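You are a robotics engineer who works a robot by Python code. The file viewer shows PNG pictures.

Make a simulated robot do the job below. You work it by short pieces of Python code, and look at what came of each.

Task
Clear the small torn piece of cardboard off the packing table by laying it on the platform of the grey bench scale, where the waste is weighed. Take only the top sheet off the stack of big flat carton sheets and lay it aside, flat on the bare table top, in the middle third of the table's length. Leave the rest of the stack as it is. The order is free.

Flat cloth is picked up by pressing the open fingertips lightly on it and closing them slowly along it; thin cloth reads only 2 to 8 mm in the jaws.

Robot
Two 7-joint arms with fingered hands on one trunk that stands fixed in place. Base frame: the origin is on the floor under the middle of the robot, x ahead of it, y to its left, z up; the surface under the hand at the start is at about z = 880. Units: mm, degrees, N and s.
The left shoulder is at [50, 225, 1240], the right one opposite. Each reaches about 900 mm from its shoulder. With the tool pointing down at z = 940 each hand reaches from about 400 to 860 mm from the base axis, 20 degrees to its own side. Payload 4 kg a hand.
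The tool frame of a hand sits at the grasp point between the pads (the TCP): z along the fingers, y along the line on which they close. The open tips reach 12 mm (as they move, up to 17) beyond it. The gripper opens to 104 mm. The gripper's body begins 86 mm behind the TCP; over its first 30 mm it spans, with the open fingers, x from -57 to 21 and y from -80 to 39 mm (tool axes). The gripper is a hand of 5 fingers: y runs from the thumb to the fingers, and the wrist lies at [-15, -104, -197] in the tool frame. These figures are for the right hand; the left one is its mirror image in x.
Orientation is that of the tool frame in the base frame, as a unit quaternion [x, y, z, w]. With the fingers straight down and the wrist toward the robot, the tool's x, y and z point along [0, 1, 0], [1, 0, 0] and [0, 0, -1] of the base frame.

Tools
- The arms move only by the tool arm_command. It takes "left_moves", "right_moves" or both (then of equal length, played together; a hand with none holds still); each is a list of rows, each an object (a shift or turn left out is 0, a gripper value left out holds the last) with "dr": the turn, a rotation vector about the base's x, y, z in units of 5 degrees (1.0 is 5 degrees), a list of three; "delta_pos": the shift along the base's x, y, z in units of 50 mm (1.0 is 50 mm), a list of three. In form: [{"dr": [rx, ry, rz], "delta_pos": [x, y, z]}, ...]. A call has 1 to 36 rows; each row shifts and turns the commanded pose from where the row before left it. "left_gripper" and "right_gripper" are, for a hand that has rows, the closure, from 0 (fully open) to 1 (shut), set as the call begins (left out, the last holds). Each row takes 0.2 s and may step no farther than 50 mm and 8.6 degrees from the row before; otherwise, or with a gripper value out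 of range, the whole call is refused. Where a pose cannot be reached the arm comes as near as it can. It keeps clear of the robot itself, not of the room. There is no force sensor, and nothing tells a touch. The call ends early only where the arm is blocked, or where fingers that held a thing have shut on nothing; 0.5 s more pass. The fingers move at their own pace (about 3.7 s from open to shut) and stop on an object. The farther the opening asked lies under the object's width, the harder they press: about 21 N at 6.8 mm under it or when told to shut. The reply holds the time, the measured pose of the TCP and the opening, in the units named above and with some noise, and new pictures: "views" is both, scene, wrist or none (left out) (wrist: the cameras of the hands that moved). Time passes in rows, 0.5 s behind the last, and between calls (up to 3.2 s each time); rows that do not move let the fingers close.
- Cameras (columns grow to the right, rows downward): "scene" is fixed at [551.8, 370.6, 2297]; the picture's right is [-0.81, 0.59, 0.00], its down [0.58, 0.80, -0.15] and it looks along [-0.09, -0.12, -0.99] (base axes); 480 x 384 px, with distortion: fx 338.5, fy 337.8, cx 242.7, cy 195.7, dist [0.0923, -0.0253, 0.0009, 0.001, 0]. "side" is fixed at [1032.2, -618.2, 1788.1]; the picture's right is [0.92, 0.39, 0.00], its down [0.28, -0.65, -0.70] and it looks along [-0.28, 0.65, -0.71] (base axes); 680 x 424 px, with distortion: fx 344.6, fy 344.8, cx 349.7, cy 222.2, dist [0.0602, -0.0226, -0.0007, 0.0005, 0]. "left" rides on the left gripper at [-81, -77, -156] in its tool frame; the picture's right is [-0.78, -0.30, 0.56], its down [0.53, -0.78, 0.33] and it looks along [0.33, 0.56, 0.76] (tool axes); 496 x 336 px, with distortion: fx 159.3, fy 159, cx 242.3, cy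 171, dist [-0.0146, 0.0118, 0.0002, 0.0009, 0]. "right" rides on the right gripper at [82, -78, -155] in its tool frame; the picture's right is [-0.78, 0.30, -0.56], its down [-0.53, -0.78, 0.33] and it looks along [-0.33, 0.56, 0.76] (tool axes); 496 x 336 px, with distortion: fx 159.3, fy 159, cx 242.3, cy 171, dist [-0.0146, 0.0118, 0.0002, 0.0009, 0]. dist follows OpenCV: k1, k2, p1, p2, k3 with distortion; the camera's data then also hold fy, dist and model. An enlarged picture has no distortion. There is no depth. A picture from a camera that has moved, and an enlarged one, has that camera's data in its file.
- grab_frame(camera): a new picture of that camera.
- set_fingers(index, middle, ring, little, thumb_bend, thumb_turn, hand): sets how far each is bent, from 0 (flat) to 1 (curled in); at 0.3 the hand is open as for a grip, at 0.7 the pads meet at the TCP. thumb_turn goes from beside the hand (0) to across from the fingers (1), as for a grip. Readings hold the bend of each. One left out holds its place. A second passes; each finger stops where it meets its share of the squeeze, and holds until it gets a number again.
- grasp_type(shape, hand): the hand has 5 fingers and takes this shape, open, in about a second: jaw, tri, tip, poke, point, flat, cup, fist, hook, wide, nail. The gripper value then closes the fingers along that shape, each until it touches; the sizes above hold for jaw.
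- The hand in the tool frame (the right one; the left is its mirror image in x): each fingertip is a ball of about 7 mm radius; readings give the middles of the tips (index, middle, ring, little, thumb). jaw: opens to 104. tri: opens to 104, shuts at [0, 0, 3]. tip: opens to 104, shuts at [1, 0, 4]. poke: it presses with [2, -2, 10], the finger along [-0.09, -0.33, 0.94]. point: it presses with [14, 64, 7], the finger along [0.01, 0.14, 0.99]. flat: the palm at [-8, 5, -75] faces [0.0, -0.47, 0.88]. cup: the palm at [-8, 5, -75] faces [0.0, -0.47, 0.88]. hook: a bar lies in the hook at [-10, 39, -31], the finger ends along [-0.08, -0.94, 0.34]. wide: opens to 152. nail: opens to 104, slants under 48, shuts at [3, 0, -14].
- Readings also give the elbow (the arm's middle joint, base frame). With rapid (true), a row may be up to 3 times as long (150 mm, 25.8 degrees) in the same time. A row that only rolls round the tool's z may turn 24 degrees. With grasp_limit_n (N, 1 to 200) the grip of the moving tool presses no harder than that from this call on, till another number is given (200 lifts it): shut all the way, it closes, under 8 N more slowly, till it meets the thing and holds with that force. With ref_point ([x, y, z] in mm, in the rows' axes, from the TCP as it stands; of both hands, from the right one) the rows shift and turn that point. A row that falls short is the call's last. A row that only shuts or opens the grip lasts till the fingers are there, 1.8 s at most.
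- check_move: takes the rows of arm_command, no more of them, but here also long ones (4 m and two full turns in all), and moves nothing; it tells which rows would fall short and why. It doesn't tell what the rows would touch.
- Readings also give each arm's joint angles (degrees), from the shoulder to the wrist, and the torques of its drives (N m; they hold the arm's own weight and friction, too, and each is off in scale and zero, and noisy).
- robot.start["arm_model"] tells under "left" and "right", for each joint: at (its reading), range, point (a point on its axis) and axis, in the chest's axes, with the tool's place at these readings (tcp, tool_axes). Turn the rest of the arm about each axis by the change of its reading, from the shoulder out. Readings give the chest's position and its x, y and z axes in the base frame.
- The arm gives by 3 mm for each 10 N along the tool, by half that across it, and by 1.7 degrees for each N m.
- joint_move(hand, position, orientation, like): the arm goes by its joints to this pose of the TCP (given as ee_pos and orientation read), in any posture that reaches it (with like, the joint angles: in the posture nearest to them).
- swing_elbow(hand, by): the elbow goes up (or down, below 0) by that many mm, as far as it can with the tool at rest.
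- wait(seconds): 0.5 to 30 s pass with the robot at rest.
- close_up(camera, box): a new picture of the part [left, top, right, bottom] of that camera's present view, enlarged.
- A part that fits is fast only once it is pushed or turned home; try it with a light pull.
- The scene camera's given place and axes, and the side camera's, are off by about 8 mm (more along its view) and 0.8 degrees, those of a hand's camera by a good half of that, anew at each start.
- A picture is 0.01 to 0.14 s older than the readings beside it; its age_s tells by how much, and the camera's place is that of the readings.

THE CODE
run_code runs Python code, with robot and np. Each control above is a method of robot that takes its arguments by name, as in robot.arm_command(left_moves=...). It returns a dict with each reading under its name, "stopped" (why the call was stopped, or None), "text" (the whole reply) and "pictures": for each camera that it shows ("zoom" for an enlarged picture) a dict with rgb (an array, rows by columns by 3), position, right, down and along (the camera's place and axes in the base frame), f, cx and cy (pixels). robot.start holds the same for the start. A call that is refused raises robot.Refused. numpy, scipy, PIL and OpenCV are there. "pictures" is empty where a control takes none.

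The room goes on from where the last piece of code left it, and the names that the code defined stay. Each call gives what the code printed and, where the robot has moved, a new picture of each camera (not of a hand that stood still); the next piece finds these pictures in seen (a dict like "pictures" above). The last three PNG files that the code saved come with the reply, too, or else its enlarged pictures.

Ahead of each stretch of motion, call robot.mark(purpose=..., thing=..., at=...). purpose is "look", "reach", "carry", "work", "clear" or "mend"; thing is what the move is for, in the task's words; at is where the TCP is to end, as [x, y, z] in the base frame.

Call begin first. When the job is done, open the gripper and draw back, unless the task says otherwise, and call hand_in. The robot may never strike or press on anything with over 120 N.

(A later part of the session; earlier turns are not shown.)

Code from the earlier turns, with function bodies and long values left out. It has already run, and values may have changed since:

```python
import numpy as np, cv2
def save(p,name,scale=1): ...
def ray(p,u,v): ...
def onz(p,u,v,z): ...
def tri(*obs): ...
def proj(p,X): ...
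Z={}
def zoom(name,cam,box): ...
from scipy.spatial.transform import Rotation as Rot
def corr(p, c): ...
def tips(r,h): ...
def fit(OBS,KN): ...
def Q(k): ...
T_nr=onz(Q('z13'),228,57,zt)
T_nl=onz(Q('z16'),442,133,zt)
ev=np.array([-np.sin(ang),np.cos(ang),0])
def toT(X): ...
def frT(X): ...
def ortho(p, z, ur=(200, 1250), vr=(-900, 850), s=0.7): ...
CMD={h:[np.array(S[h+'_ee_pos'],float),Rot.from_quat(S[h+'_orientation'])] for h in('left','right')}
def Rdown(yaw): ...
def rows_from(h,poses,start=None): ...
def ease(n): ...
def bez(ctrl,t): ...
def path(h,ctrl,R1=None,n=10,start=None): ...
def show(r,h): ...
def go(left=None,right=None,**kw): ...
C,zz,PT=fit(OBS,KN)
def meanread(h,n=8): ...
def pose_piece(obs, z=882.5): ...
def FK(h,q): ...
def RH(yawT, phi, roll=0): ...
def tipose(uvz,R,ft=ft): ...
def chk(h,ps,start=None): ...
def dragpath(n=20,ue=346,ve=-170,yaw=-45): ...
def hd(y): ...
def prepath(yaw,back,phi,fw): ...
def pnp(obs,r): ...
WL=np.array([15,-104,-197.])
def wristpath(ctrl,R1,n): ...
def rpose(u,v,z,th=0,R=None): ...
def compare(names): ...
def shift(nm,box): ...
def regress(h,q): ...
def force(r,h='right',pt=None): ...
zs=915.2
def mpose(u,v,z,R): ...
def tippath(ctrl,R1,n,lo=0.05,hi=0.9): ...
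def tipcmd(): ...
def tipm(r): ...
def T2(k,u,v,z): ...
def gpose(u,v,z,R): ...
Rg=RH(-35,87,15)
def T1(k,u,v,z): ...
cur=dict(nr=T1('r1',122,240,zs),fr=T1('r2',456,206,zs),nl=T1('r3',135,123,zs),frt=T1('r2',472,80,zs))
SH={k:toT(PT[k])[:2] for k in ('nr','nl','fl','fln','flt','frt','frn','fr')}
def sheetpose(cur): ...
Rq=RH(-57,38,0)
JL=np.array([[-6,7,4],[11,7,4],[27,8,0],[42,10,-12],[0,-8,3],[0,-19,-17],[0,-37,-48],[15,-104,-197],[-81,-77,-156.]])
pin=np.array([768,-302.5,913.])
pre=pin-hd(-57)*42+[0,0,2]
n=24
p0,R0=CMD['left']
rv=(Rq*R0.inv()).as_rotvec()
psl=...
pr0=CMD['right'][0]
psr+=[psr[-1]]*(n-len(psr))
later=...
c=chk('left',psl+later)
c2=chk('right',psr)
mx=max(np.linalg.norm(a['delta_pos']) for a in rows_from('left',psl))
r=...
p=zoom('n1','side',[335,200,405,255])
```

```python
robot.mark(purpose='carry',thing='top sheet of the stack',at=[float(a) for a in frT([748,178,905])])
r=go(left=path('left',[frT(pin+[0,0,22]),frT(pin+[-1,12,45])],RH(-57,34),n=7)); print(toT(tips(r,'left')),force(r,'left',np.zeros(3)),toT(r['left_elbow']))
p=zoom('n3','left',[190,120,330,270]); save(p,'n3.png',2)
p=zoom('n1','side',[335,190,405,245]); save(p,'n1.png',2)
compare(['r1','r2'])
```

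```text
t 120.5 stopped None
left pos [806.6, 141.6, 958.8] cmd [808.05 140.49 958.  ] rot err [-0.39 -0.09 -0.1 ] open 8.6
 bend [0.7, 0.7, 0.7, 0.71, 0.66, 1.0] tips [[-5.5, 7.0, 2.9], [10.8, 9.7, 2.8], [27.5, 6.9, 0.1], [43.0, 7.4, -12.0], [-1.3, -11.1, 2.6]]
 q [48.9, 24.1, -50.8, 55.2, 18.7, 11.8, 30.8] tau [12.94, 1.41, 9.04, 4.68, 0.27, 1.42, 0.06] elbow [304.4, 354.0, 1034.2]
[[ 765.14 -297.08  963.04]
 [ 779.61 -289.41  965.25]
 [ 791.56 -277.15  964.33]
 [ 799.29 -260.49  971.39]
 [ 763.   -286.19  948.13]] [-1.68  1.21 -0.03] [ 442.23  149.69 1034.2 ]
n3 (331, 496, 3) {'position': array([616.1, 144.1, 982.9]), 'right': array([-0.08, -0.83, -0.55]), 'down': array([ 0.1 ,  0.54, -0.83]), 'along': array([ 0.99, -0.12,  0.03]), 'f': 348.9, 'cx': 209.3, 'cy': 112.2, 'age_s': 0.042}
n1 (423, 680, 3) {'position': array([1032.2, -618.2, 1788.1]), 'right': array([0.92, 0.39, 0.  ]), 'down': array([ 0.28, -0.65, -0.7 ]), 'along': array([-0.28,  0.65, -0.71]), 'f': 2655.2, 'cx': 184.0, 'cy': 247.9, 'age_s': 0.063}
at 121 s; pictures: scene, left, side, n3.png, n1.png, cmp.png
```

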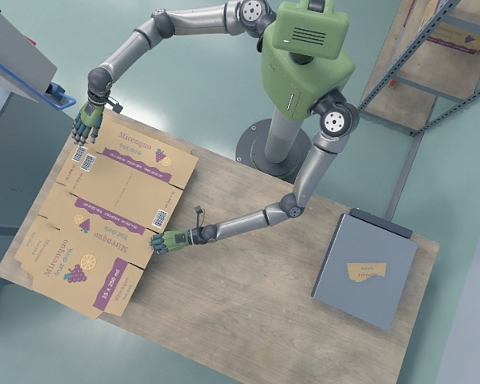

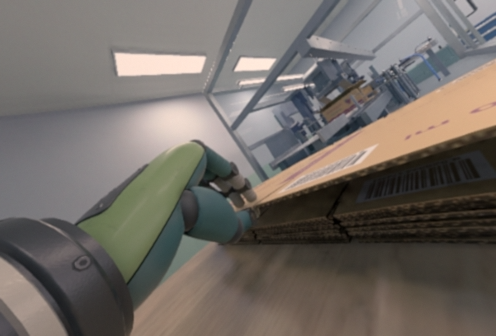

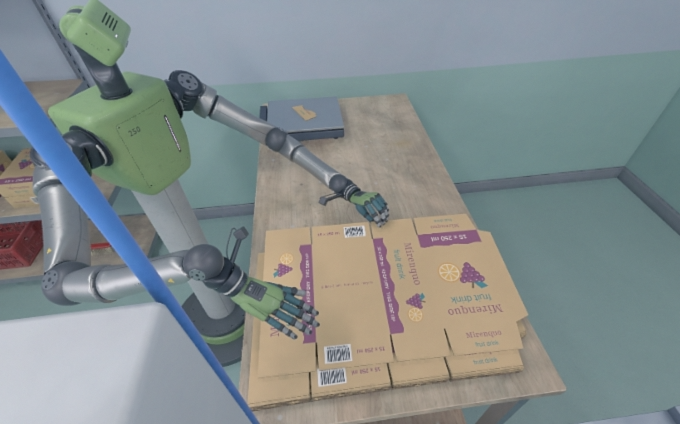

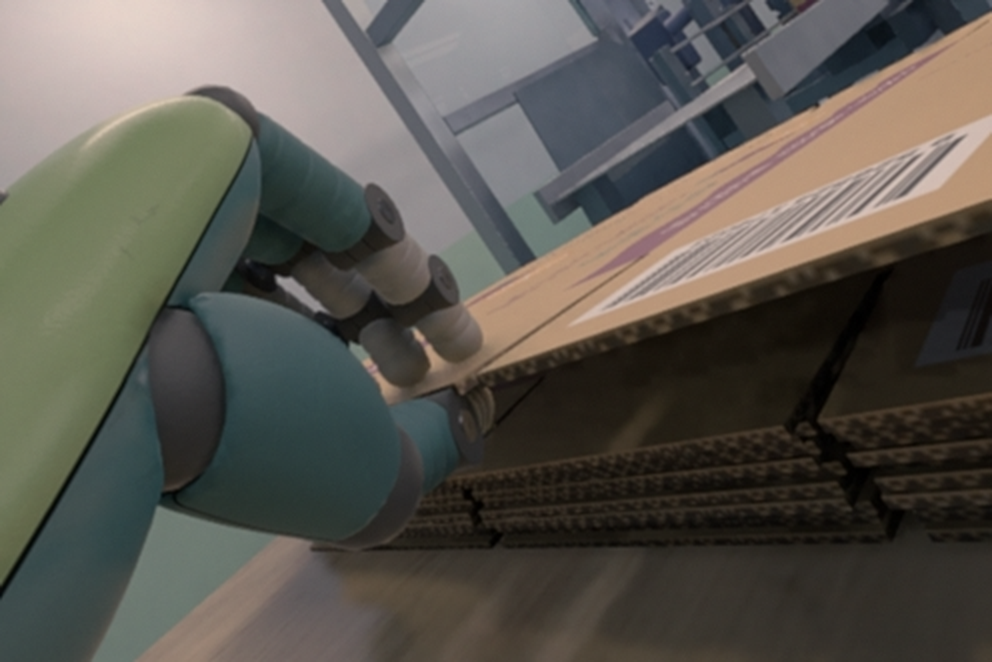

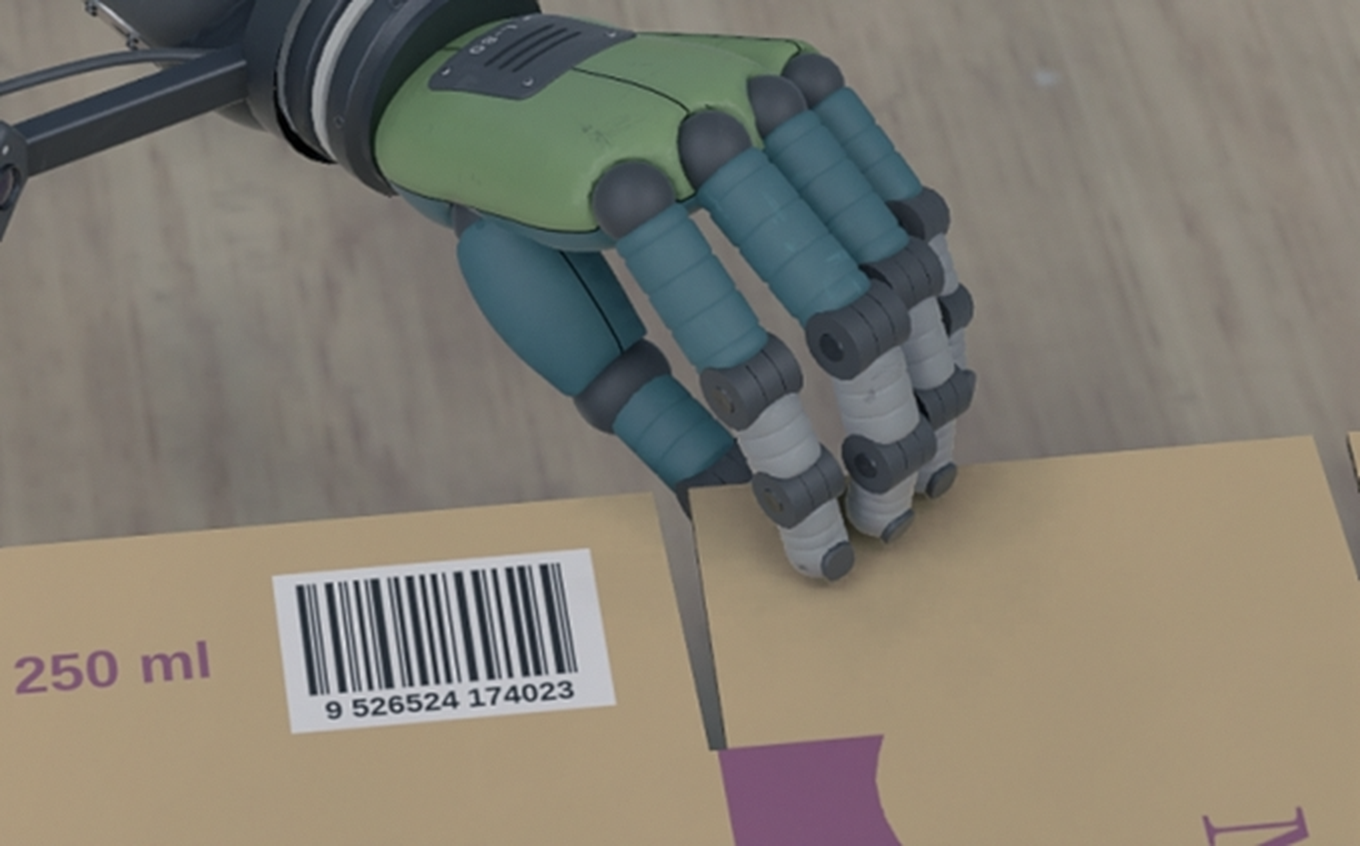

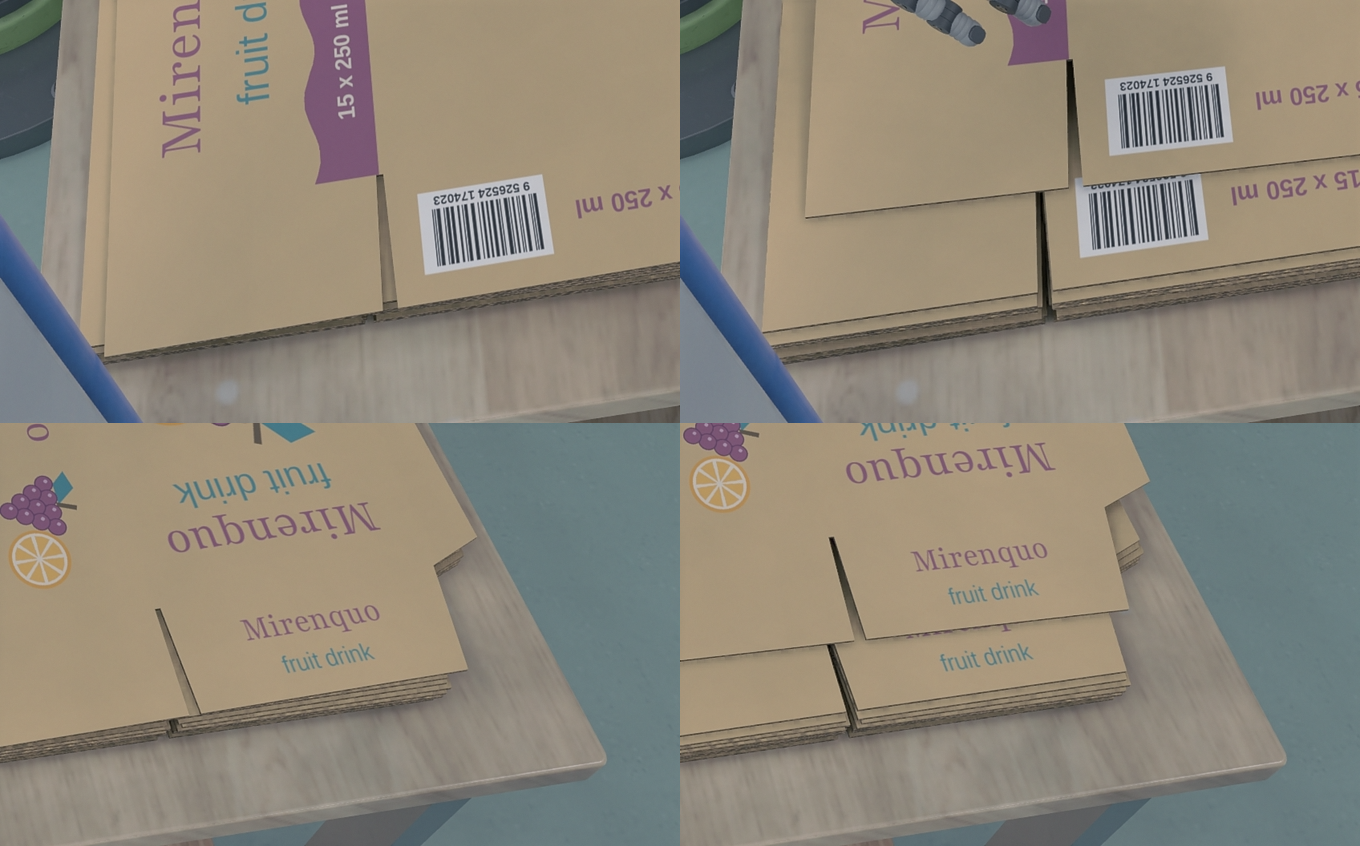

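```python
b0=Z['r1']
def second():
    p=robot.close_up(camera='side',box=[230,330,380,424])['pictures']['zoom']; Z['r1']=p
    a=cv2.cvtColor(np.ascontiguousarray(b0['rgb']),cv2.COLOR_RGB2GRAY).astype(np.float32); b=cv2.cvtColor(np.ascontiguousarray(p['rgb']),cv2.COLOR_RGB2GRAY).astype(np.float32)
    m=cv2.matchTemplate(b,a[205:268,390:540],cv2.TM_CCOEFF_NORMED); _,mx,_,loc=cv2.minMaxLoc(m)
    Wm=np.array([[1,0,loc[0]],[0,1,loc[1]]],np.float32); cc,Wm=cv2.findTransformECC(a[205:268,390:540],b,Wm,cv2.MOTION_TRANSLATION,(3,100,1e-6),None,1)
    print('second sheet since lift',cc,T1('r1',Wm[0,2]+75,Wm[1,2]+30,zs-3)-T1('r1',465,235,zs-3))
ps=path('left',[frT([762,-220,1000]),frT([755,-95,1020])],RH(-56,30),n=8)
c=chk('left',ps); print(c,max(np.linalg.norm(a['delta_pos']) for a in rows_from('left',ps)))
if c.startswith('every'):
    r=go(left=ps); print(toT(tips(r,'left')),toT(r['left_elbow']))
    second()
    p=zoom('n1','side',[230,150,570,400]); save(p,'n1.png',2)
    p=zoom('n3','left',[190,120,330,270]); save(p,'n3.png',2)
```

```text
every row is in reach 0.6558256563185545
t 122.6 stopped None
left pos [696.3, 302.9, 1020.6] cmd [ 698.18  302.65 1020.  ] rot err [ 0.25  0.31 -0.07] open 5.0
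 bend [0.71, 0.7, 0.7, 0.71, 0.67, 1.0] tips [[-5.9, 5.0, 2.3], [10.0, 6.4, 2.8], [27.9, 7.4, 0.2], [43.1, 5.4, -12.5], [0.1, -10.9, 2.0]]
 q [33.2, 53.0, -40.5, 84.1, 24.4, 13.1, 35.7] tau [9.54, 7.42, 11.58, 3.47, 0.28, 1.45, 0.16] elbow [183.3, 497.6, 1062.8]
[[ 751.13 -100.87 1023.74]
 [ 764.96  -92.94 1024.72]
 [ 778.84  -81.51 1026.93]
 [ 784.76  -63.1  1031.65]
 [ 751.49  -90.62 1010.19]] [ 411.12  334.94 1062.8 ]
second sheet since lift 0.9994677333660714 [0.01 0.06 0.  ]
n1 (423, 680, 3) {'position': array([1032.2, -618.2, 1788.1]), 'right': array([0.92, 0.39, 0.  ]), 'down': array([ 0.28, -0.65, -0.7 ]), 'along': array([-0.28,  0.65, -0.71]), 'f': 590.7, 'cx': 257.0, 'cy': 123.0, 'age_s': 0.111}
n3 (331, 496, 3) {'position': array([ 505.6,  302.7, 1032.1]), 'right': array([-0.04, -0.84, -0.54]), 'down': array([ 0.14,  0.53, -0.84]), 'along': array([ 0.99, -0.1 ,  0.1 ]), 'f': 348.9, 'cx': 209.3, 'cy': 112.2, 'age_s': 0.023}
at 123 s; pictures: scene, left, side, n1.png, n3.png
```

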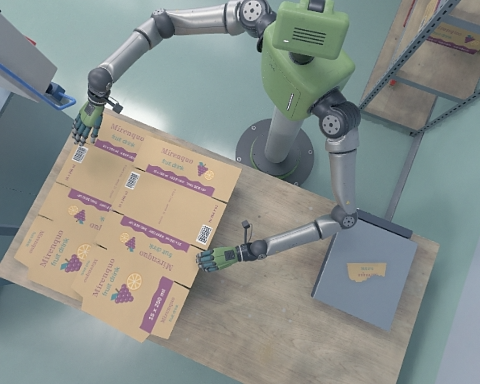

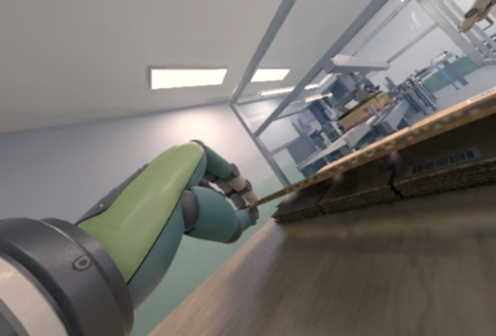

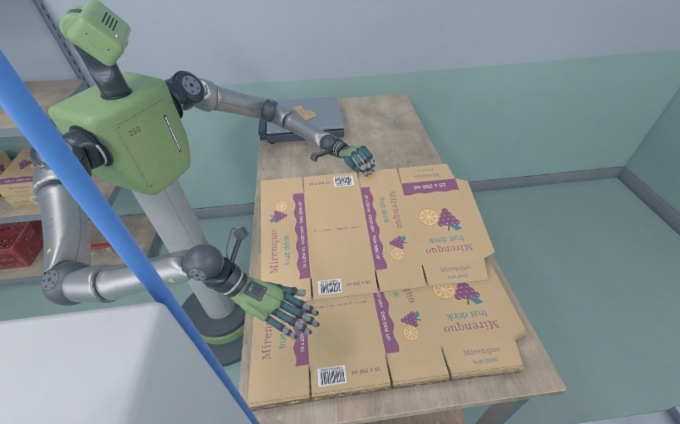

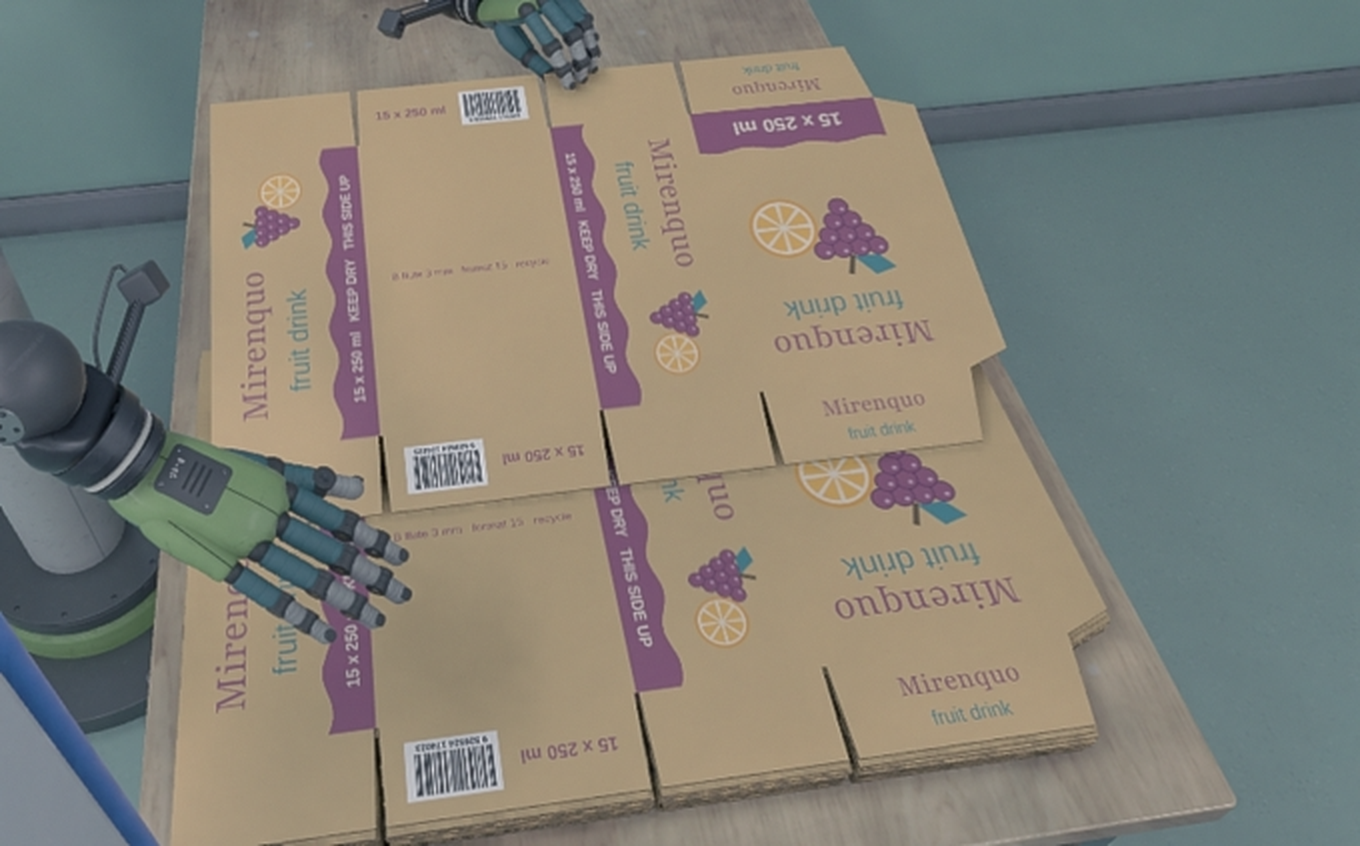

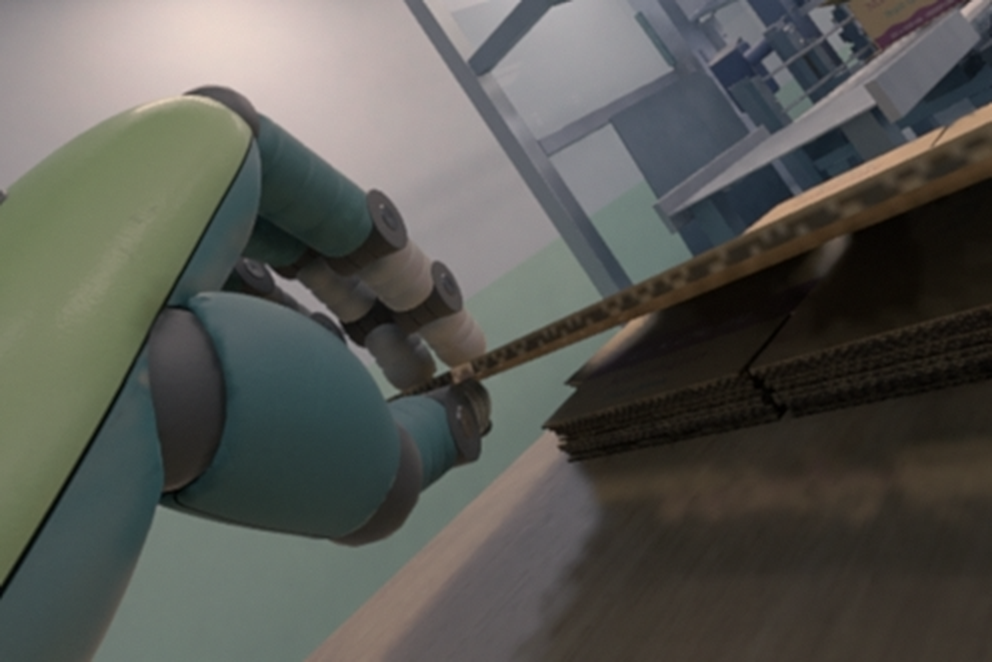

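```python
a=T2('n1',983,440,zs); b=T2('n1',391,514,zs); print(a,b,'yaw',np.degrees(np.arctan2(a[1]-b[1],a[0]-b[0])))
ps=path('left',[frT([748,85,1028])],RH(-55,31),n=8)
c=chk('left',ps); print(c)
if c.startswith('every'):
    r=go(left=ps); print(toT(tips(r,'left')),toT(r['left_elbow']))
    second()
    p=zoom('n1','side',[235,115,505,285]); save(p,'n1.png',2)
```

```text
[1052.84 -516.32  915.2 ] [ 532.32 -518.51  915.2 ] yaw 0.24161692046316333
every row is in reach
t 124.6 stopped None
left pos [599.3, 454.7, 1029.9] cmd [ 600.51  454.   1028.  ] rot err [ 0.12 -0.17 -0.1 ] open 5.0
 bend [0.71, 0.7, 0.7, 0.71, 0.67, 1.0] tips [[-4.9, 4.1, 3.6], [10.0, 6.4, 2.8], [27.9, 7.4, 0.2], [43.1, 5.4, -12.5], [0.1, -10.9, 2.0]]
 q [13.2, 75.2, -31.1, 85.6, 33.7, 31.9, 40.2] tau [5.8, 12.3, 13.03, 2.28, 0.69, 1.17, 0.04] elbow [88.5, 562.2, 1147.6]
[[ 746.26   79.15 1031.55]
 [ 758.76   87.26 1033.99]
 [ 772.45   98.91 1036.24]
 [ 778.08  117.38 1041.09]
 [ 745.2    89.47 1019.52]] [ 362.42  438.81 1147.6 ]
second sheet since lift 0.9992228642071093 [0.04 0.09 0.  ]
n1 (423, 680, 3) {'position': array([1032.2, -618.2, 1788.1]), 'right': array([0.92, 0.39, 0.  ]), 'down': array([ 0.28, -0.65, -0.7 ]), 'along': array([-0.28,  0.65, -0.71]), 'f': 863.0, 'cx': 290.6, 'cy': 266.4, 'age_s': 0.109}
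at 125 s; pictures: scene, left, side, n1.png
```

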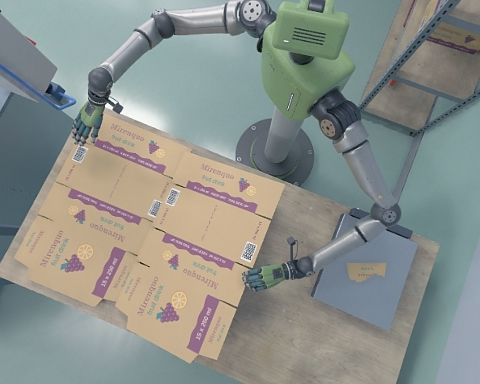

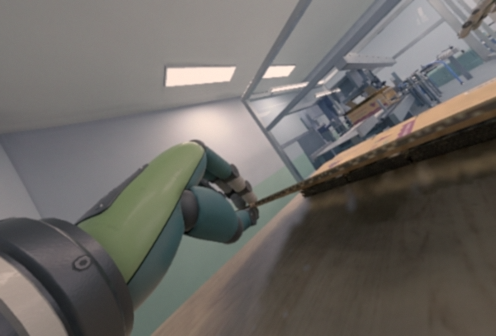

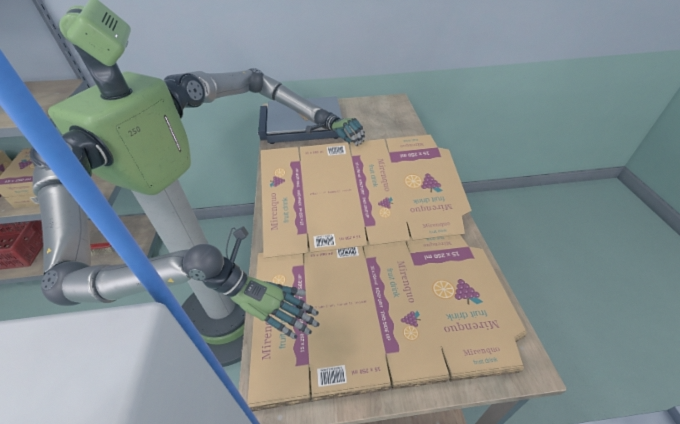

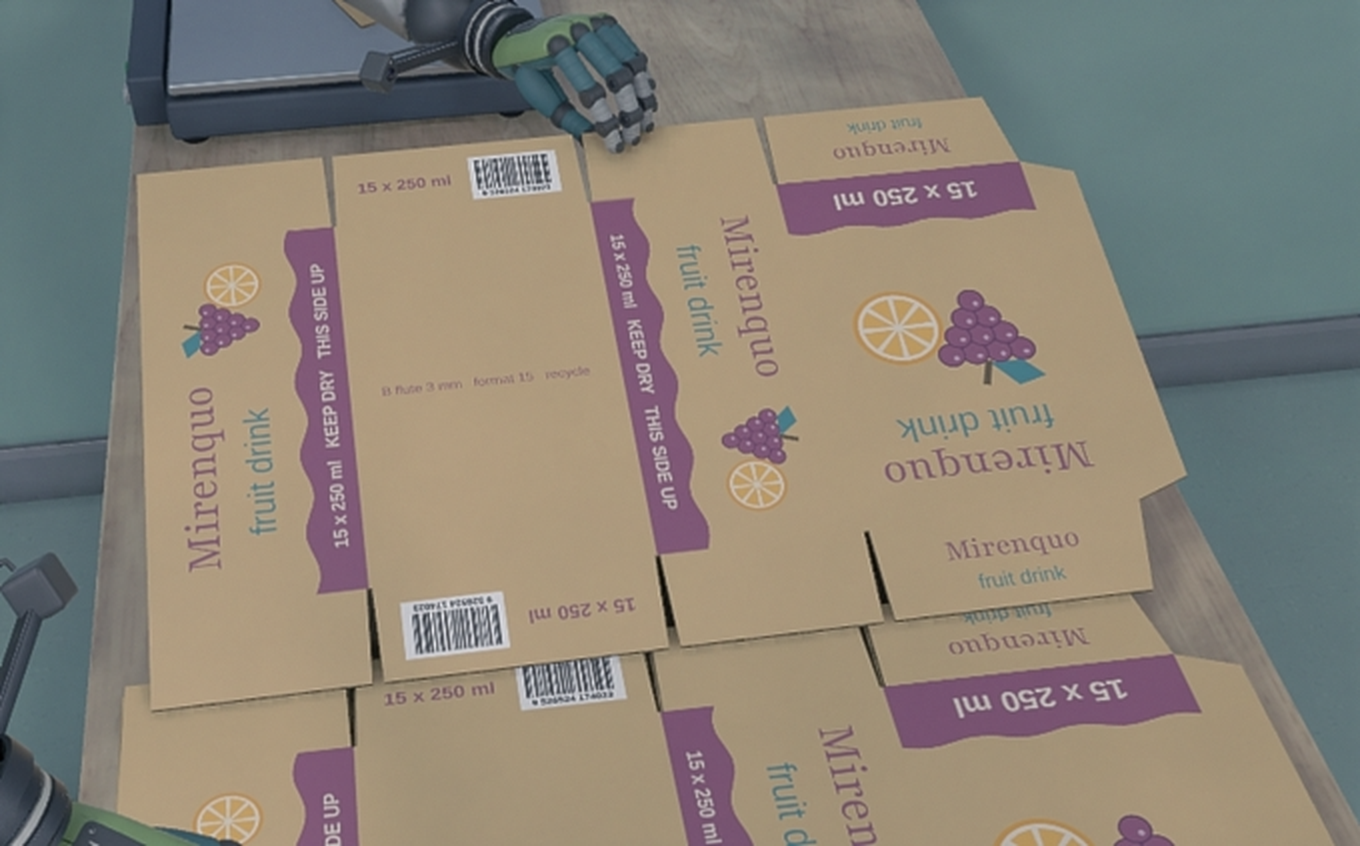

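```python
a=T2('n1',1153,590,zs); b=T2('n1',152,709,zs); print(a,b,'yaw',np.degrees(np.arctan2(a[1]-b[1],a[0]-b[0])))
Rc=RH(-55,33)
ps=[(frT([748-0.05*(v-85),v,1028]),RH(-55,31+2*min(1,(v-85)/30))) for v in (93,100,105,109,113,119,128,139,148,153)]
r=go(left=ps); print(toT(tips(r,'left')),toT(r['left_elbow']))
second()
p=zoom('n1','side',[235,105,505,275]); save(p,'n1.png',2)
p=zoom('n3','left',[190,120,330,270]); save(p,'n3.png',2)
p=zoom('n4','side',[315,105,375,150]); save(p,'n4.png',2)
```

```text
[1051.81 -330.74  915.2 ] [ 383.84 -339.12  915.2 ] yaw 0.7191490715011396
t 126.9 stopped None
left pos [560.6, 511.7, 1028.1] cmd [ 562.96  510.8  1028.  ] rot err [-0.03 -0.2   0.07] open 4.1
 bend [0.71, 0.7, 0.7, 0.71, 0.66, 1.0] tips [[-5.3, 3.0, 3.0], [11.5, 5.9, 3.0], [27.1, 7.3, 0.2], [43.1, 5.4, -12.5], [0.1, -10.9, 2.0]]
 q [5.4, 83.6, -30.7, 82.3, 39.1, 41.3, 41.6] tau [5.61, 13.04, 12.02, 0.54, 0.62, 1.34, 0.15] elbow [72.3, 574.4, 1192.3]
[[ 741.07  148.54 1028.99]
 [ 755.72  156.9  1031.45]
 [ 767.57  167.17 1034.16]
 [ 773.94  185.94 1039.46]
 [ 740.69  158.5  1017.85]] [ 354.68  457.56 1192.3 ]
second sheet since lift 0.992759656869888 [ 0.1  -0.03  0.  ]
n1 (423, 680, 3) {'position': array([1032.2, -618.2, 1788.1]), 'right': array([0.92, 0.39, 0.  ]), 'down': array([ 0.28, -0.65, -0.7 ]), 'along': array([-0.28,  0.65, -0.71]), 'f': 863.4, 'cx': 290.4, 'cy': 291.2, 'age_s': 0.123}
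n3 (331, 496, 3) {'position': array([ 372.1,  507.9, 1047.7]), 'right': array([-0.04, -0.83, -0.55]), 'down': array([ 0.09,  0.55, -0.83]), 'along': array([ 0.99, -0.08,  0.06]), 'f': 348.9, 'cx': 209.3, 'cy': 112.2, 'age_s': 0.035}
n4 (423, 680, 3) {'position': array([1032.2, -618.2, 1788.1]), 'right': array([0.92, 0.39, 0.  ]), 'down': array([ 0.28, -0.65, -0.7 ]), 'along': array([-0.28,  0.65, -0.71]), 'f': 3289.3, 'cx': 384.6, 'cy': 1109.7, 'age_s': 0.123}
at 127 s; pictures: scene, left, side, n1.png, n3.png, n4.png
```

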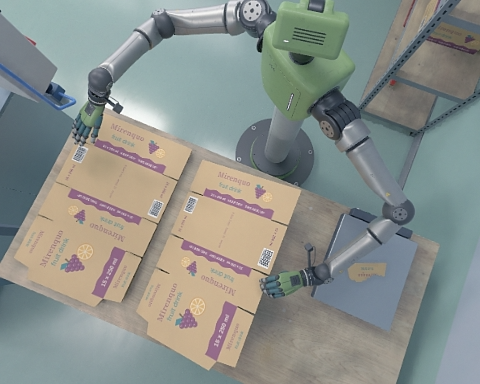

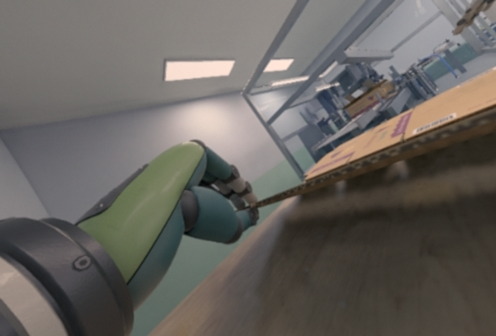

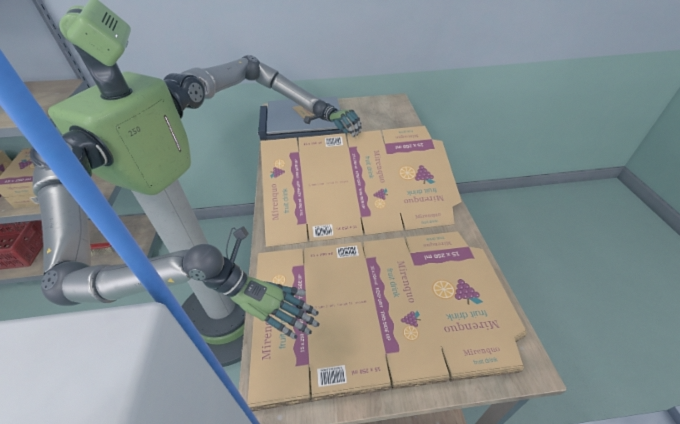

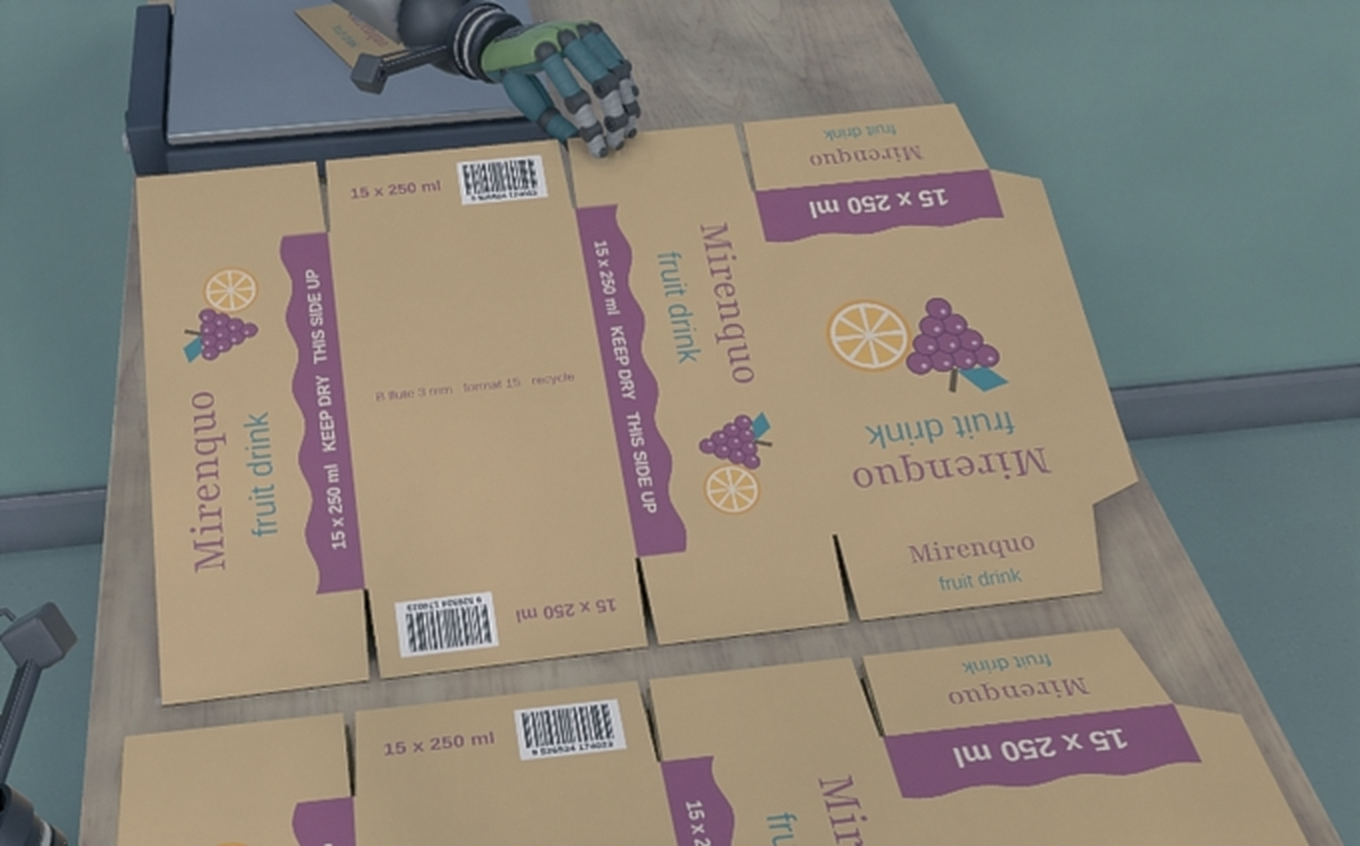

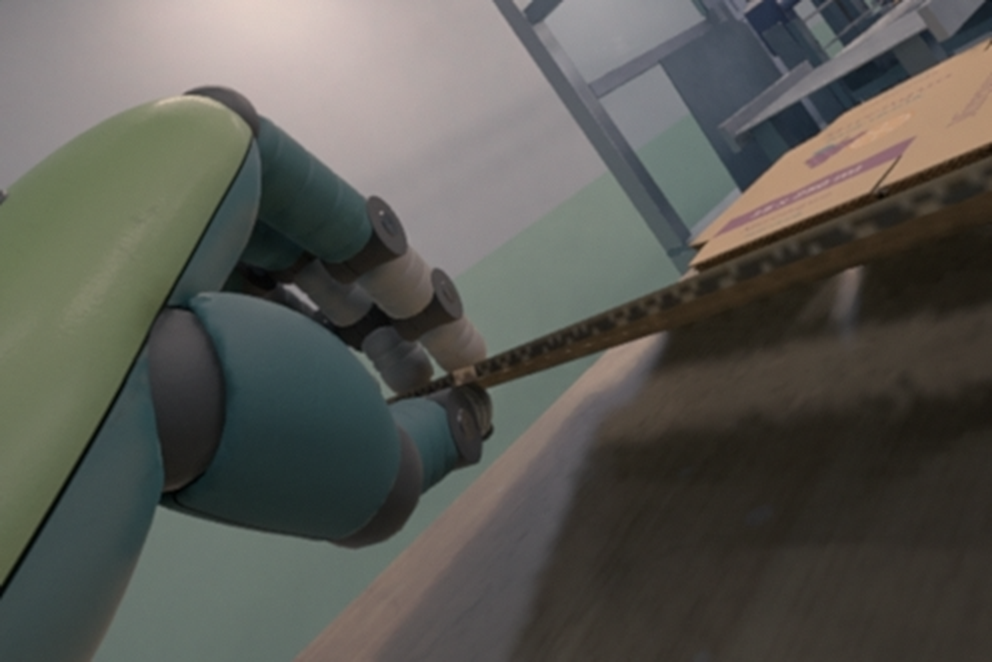

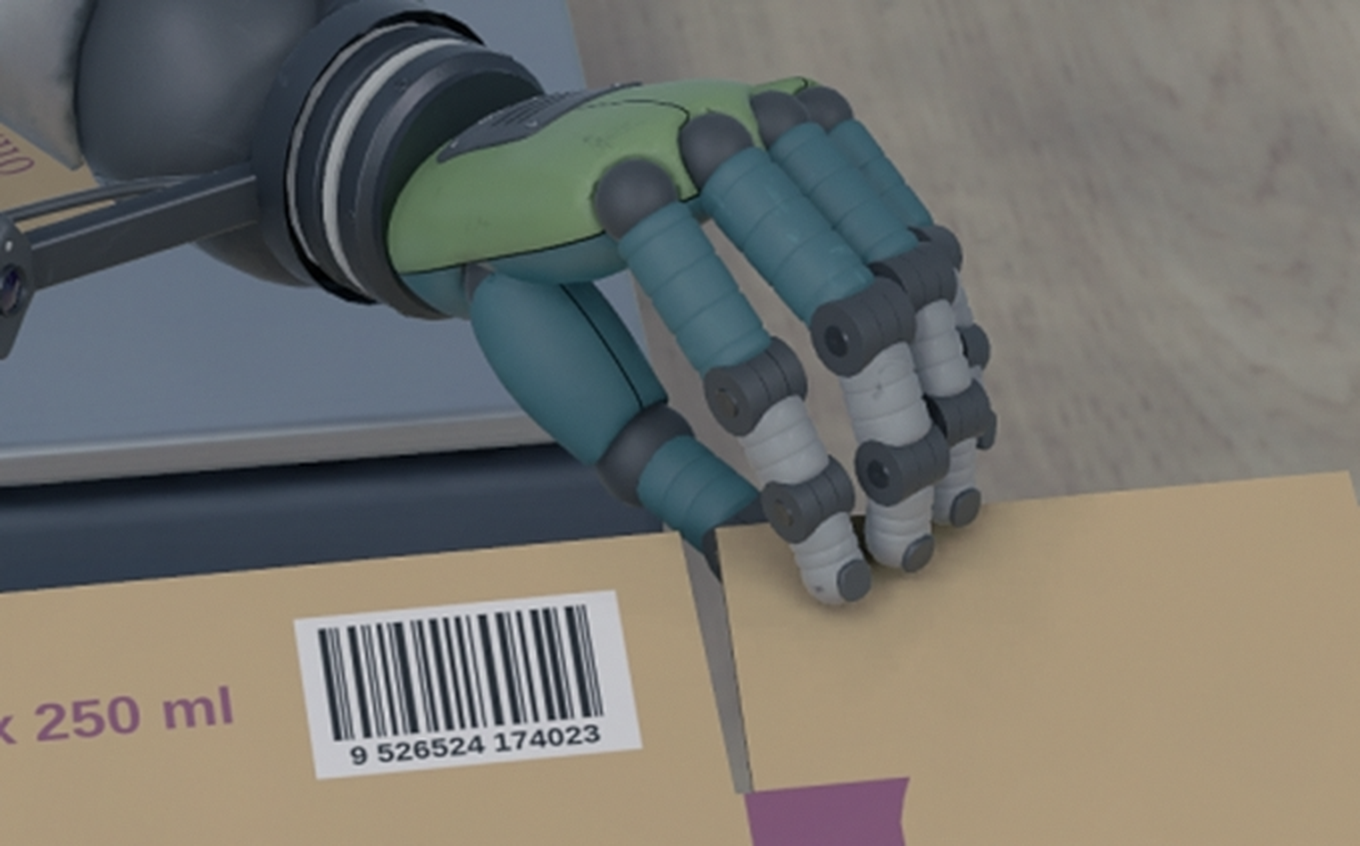

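```python
a=T2('n1',1101,590,881.5); b=T2('n1',163,703,881.5); print(a,b,'yaw',np.degrees(np.arctan2(a[1]-b[1],a[0]-b[0])))
vt=np.interp(745,[b[0],a[0]],[b[1],a[1]]); tc=toT(CMD['left'][0]); Lr=np.hypot(tc[1]-vt,tc[2]-881); print(vt,Lr)
vmid=(T_nr@ev+T_nl@ev)/2; vt1=vmid-225; print('mid',vmid,'target trailing',vt1)
ps=[]
for t in ease(7):
    z=1028+(950-1028)*t; ps.append((frT([tc[0],vt+(vt1-vt)*t+np.sqrt(Lr**2-(z-881)**2),z]),RH(-55,33+11*t)))
bt=toT(ps[-1][0]+ps[-1][1].apply([0,-11,2.5])); print('ball',bt,'edge',vt1+np.sqrt(450**2-72**2))
ps2=[]
for k in range(1,8):
    t=k/7; R=RH(-55,44+13*t); ty=-11-17*t; z=bt[2]+(890.5-bt[2])*t
    ed=vt1+np.sqrt(450**2-(z+16-881)**2); ps2.append((frT([bt[0]+3*t,ed-(12-5*t),z])-R.apply([0,ty,2.7]),R))
for p,R in ps+ps2:
    w=toT(p+R.apply(WL)); print(toT(p),w,round(np.hypot(max(0,360-w[1]),w[2]-947)))
c=chk('left',ps+ps2); print(c)
if c.startswith('every'):
    robot.mark(purpose='carry',thing='top sheet of the stack',at=[float(a) for a in ps2[-1][0]])
    r=go(left=ps); print(toT(tips(r,'left')),toT(r['left_elbow']))
    if r['stopped'] is None and r['left_elbow'][2]>1060:
        r=go(left=ps2,left_gripper=0.6); print(toT(tips(r,'left')),toT(r['left_elbow']))
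    p=zoom('n3','left',[190,120,330,270]); save(p,'n3.png',2)
    p=zoom('n1','side',[235,105,505,275]); save(p,'n1.png',2)
```

```text
[1050.92 -250.88  881.5 ] [ 382.48 -263.33  881.5 ] yaw 1.0668657918683833
-256.5749484726282 435.155878296911
mid -27.67077173168059 target trailing -252.6707717316806
ball [741.25 181.77 940.35] edge 191.53188472142978
[ 744.6   156.08 1020.27] [ 629.88  346.08 1044.56] 99
[ 744.6   160.24 1009.13] [ 630.31  349.62 1039.48] 93
[744.6  164.73 995.94] [ 630.94  353.21 1033.44] 87
[744.6  168.98 982.06] [ 631.74  356.31 1027.04] 80
[744.6  172.58 968.87] [ 632.65  358.61 1020.91] 74
[744.6  175.28 957.73] [ 633.51  360.08 1015.69] 69
[744.6  176.98 950.  ] [ 634.17  360.84 1012.04] 65
[746.13 174.49 944.52] [ 636.91  356.61 1013.46] 67
[747.79 174.47 938.77] [ 639.92  354.67 1014.54] 68
[749.51 174.25 932.9 ] [ 643.12  352.36 1015.42] 69
[751.29 173.85 926.89] [ 646.49  349.68 1016.07] 70
[753.11 173.27 920.74] [ 650.02  346.64 1016.49] 71
[754.97 172.51 914.45] [ 653.73  343.25 1016.67] 72
[756.87 171.57 908.01] [ 657.59  339.52 1016.59] 73
every row is in reach
t 128.7 stopped None
left pos [550.5, 531.6, 952.1] cmd [550.75 531.44 950.  ] rot err [-0.04 -0.23 -0.07] open 5.5
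 bend [0.71, 0.68, 0.7, 0.71, 0.66, 1.0] tips [[-6.3, 5.4, 3.4], [11.1, 9.2, 4.3], [27.1, 7.3, 0.2], [43.1, 5.4, -12.5], [0.1, -15.3, 3.0]]
 q [9.5, 80.0, -36.8, 75.7, 24.3, 38.6, 51.2] tau [4.82, 13.7, 11.24, 0.68, 0.67, 0.54, 0.1] elbow [76.3, 568.0, 1172.5]
[[742.85 168.56 953.64]
 [758.99 175.84 955.78]
 [769.66 188.5  957.26]
 [776.76 206.25 964.69]
 [739.74 184.21 938.98]] [ 354.87  450.02 1172.5 ]
t 130.6 stopped None
left pos [563.2, 534.5, 908.8] cmd [564.07 533.04 908.01] rot err [ 0.11 -0.22  0.01] open 42.7
 bend [0.54, 0.54, 0.54, 0.54, 0.53, 1.0] tips [[-6.1, 26.8, 3.9], [10.7, 27.9, 4.2], [26.5, 27.4, -0.4], [43.7, 30.5, -11.5], [-0.4, -29.3, 2.8]]
 q [25.0, 77.1, -49.1, 72.2, -0.7, 31.0, 72.8] tau [6.01, 11.56, 10.91, 0.88, 0.5, 0.52, 0.05] elbow [99.8, 560.6, 1161.0]
[[765.94 149.63 920.17]
 [780.32 158.38 920.58]
 [791.57 169.84 924.21]
 [803.64 182.53 935.26]
 [743.41 191.92 890.43]] [ 371.33  431.68 1161.  ]
n3 (331, 496, 3) {'position': array([392.6, 519.9, 997.7]), 'right': array([-0.27, -0.73, -0.63]), 'down': array([-0.2 ,  0.68, -0.7 ]), 'along': array([ 0.94, -0.06, -0.33]), 'f': 348.9, 'cx': 209.3, 'cy': 112.2, 'age_s': 0.015}
n1 (423, 680, 3) {'position': array([1032.2, -618.2, 1788.1]), 'right': array([0.92, 0.39, 0.  ]), 'down': array([ 0.28, -0.65, -0.7 ]), 'along': array([-0.28,  0.65, -0.71]), 'f': 863.4, 'cx': 290.4, 'cy': 291.2, 'age_s': 0.103}
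at 131 s; pictures: scene, left, side, n3.png, n1.png
```

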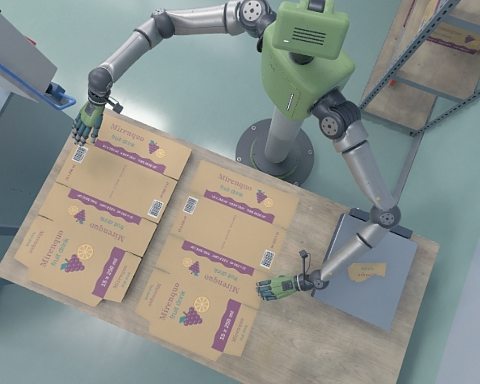

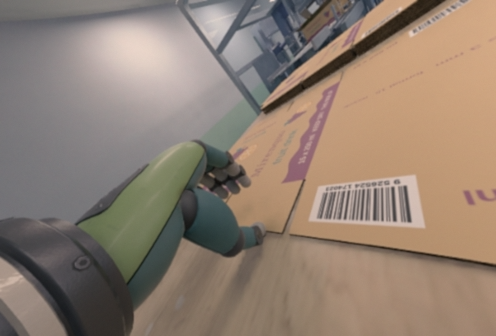

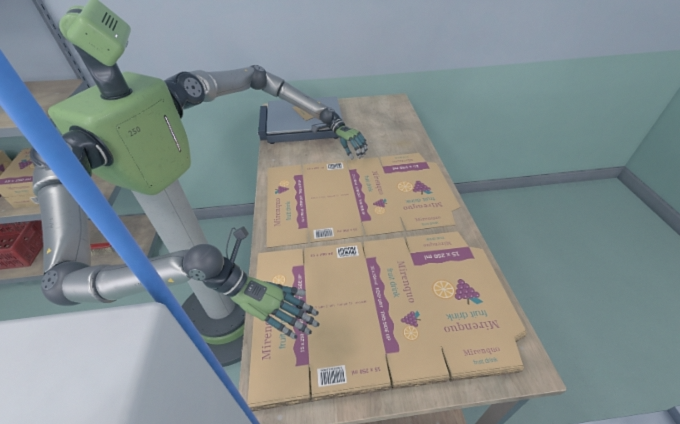

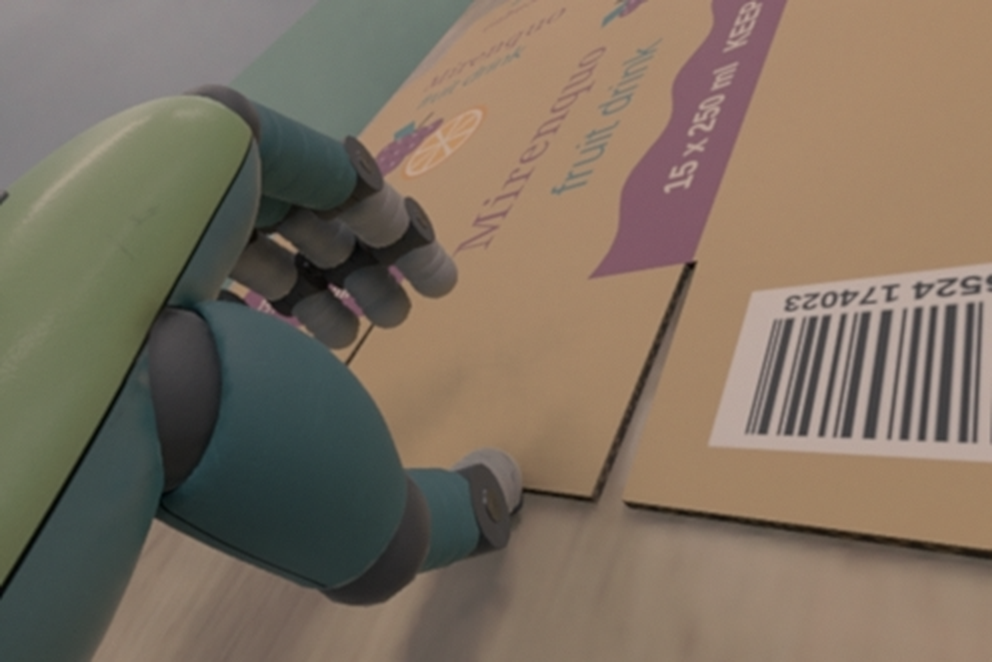

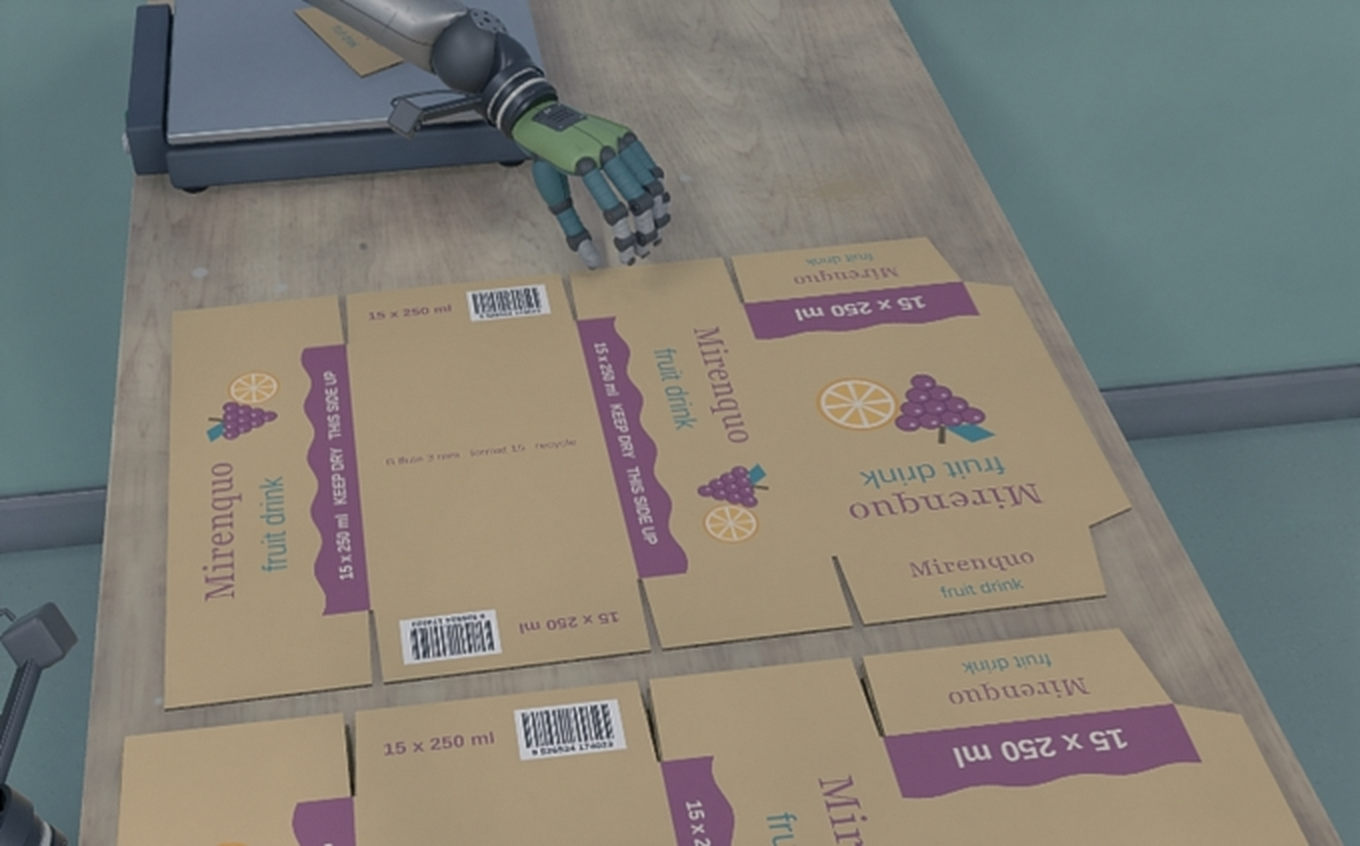

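```python
cur={k:T2('n1',u,v,881.3) for k,(u,v) in dict(nr=(165,708),nl=(173,311),fl=(927,237),fr=(1106,595),frt=(1131,507),flt=(1013,285)).items()}
sp=sheetpose(cur)
vv=[T_nr@ev,T_nl@ev]; print('third',vv[0]+(vv[1]-vv[0])/3,vv[0]+2*(vv[1]-vv[0])/3)
p=zoom('e3','side',[490,350,545,385]); save(np.vstack([Z['z19']['rgb'],p['rgb']]),'e3.png',1.5)
p=zoom('e4','side',[245,240,295,275]); save(p,'e4.png',2)
compare(['r1','r2'])
```

```text
yaw 1.0298587780673272 res 2.8022587494514255 {'nr': array([ 385.19, -266.95]), 'nl': array([376.2 , 182.94]), 'fl': array([1045.66,  195.04]), 'fln': array([1059.05,  126.03]), 'flt': array([1098.89,  111.37]), 'frt': array([1103.3 , -169.34]), 'frn': array([1063.89, -185.62]), 'fr': array([1053.12, -254.73]), 'com': array([731.65, -35.66])}
third -292.26156457744105 236.92002111408
e3 (423, 680, 3) {'position': array([1032.2, -618.2, 1788.1]), 'right': array([0.92, 0.39, 0.  ]), 'down': array([ 0.28, -0.65, -0.7 ]), 'along': array([-0.28,  0.65, -0.71]), 'f': 4207.7, 'cx': -1666.4, 'cy': -1527.0, 'age_s': 0.103}
e4 (423, 680, 3) {'position': array([1032.2, -618.2, 1788.1]), 'right': array([0.92, 0.39, 0.  ]), 'down': array([ 0.28, -0.65, -0.7 ]), 'along': array([-0.28,  0.65, -0.71]), 'f': 4177.8, 'cx': 1302.1, 'cy': -214.8, 'age_s': 0.103}
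at 131 s; pictures: e3.png, e4.png, cmp.png
```

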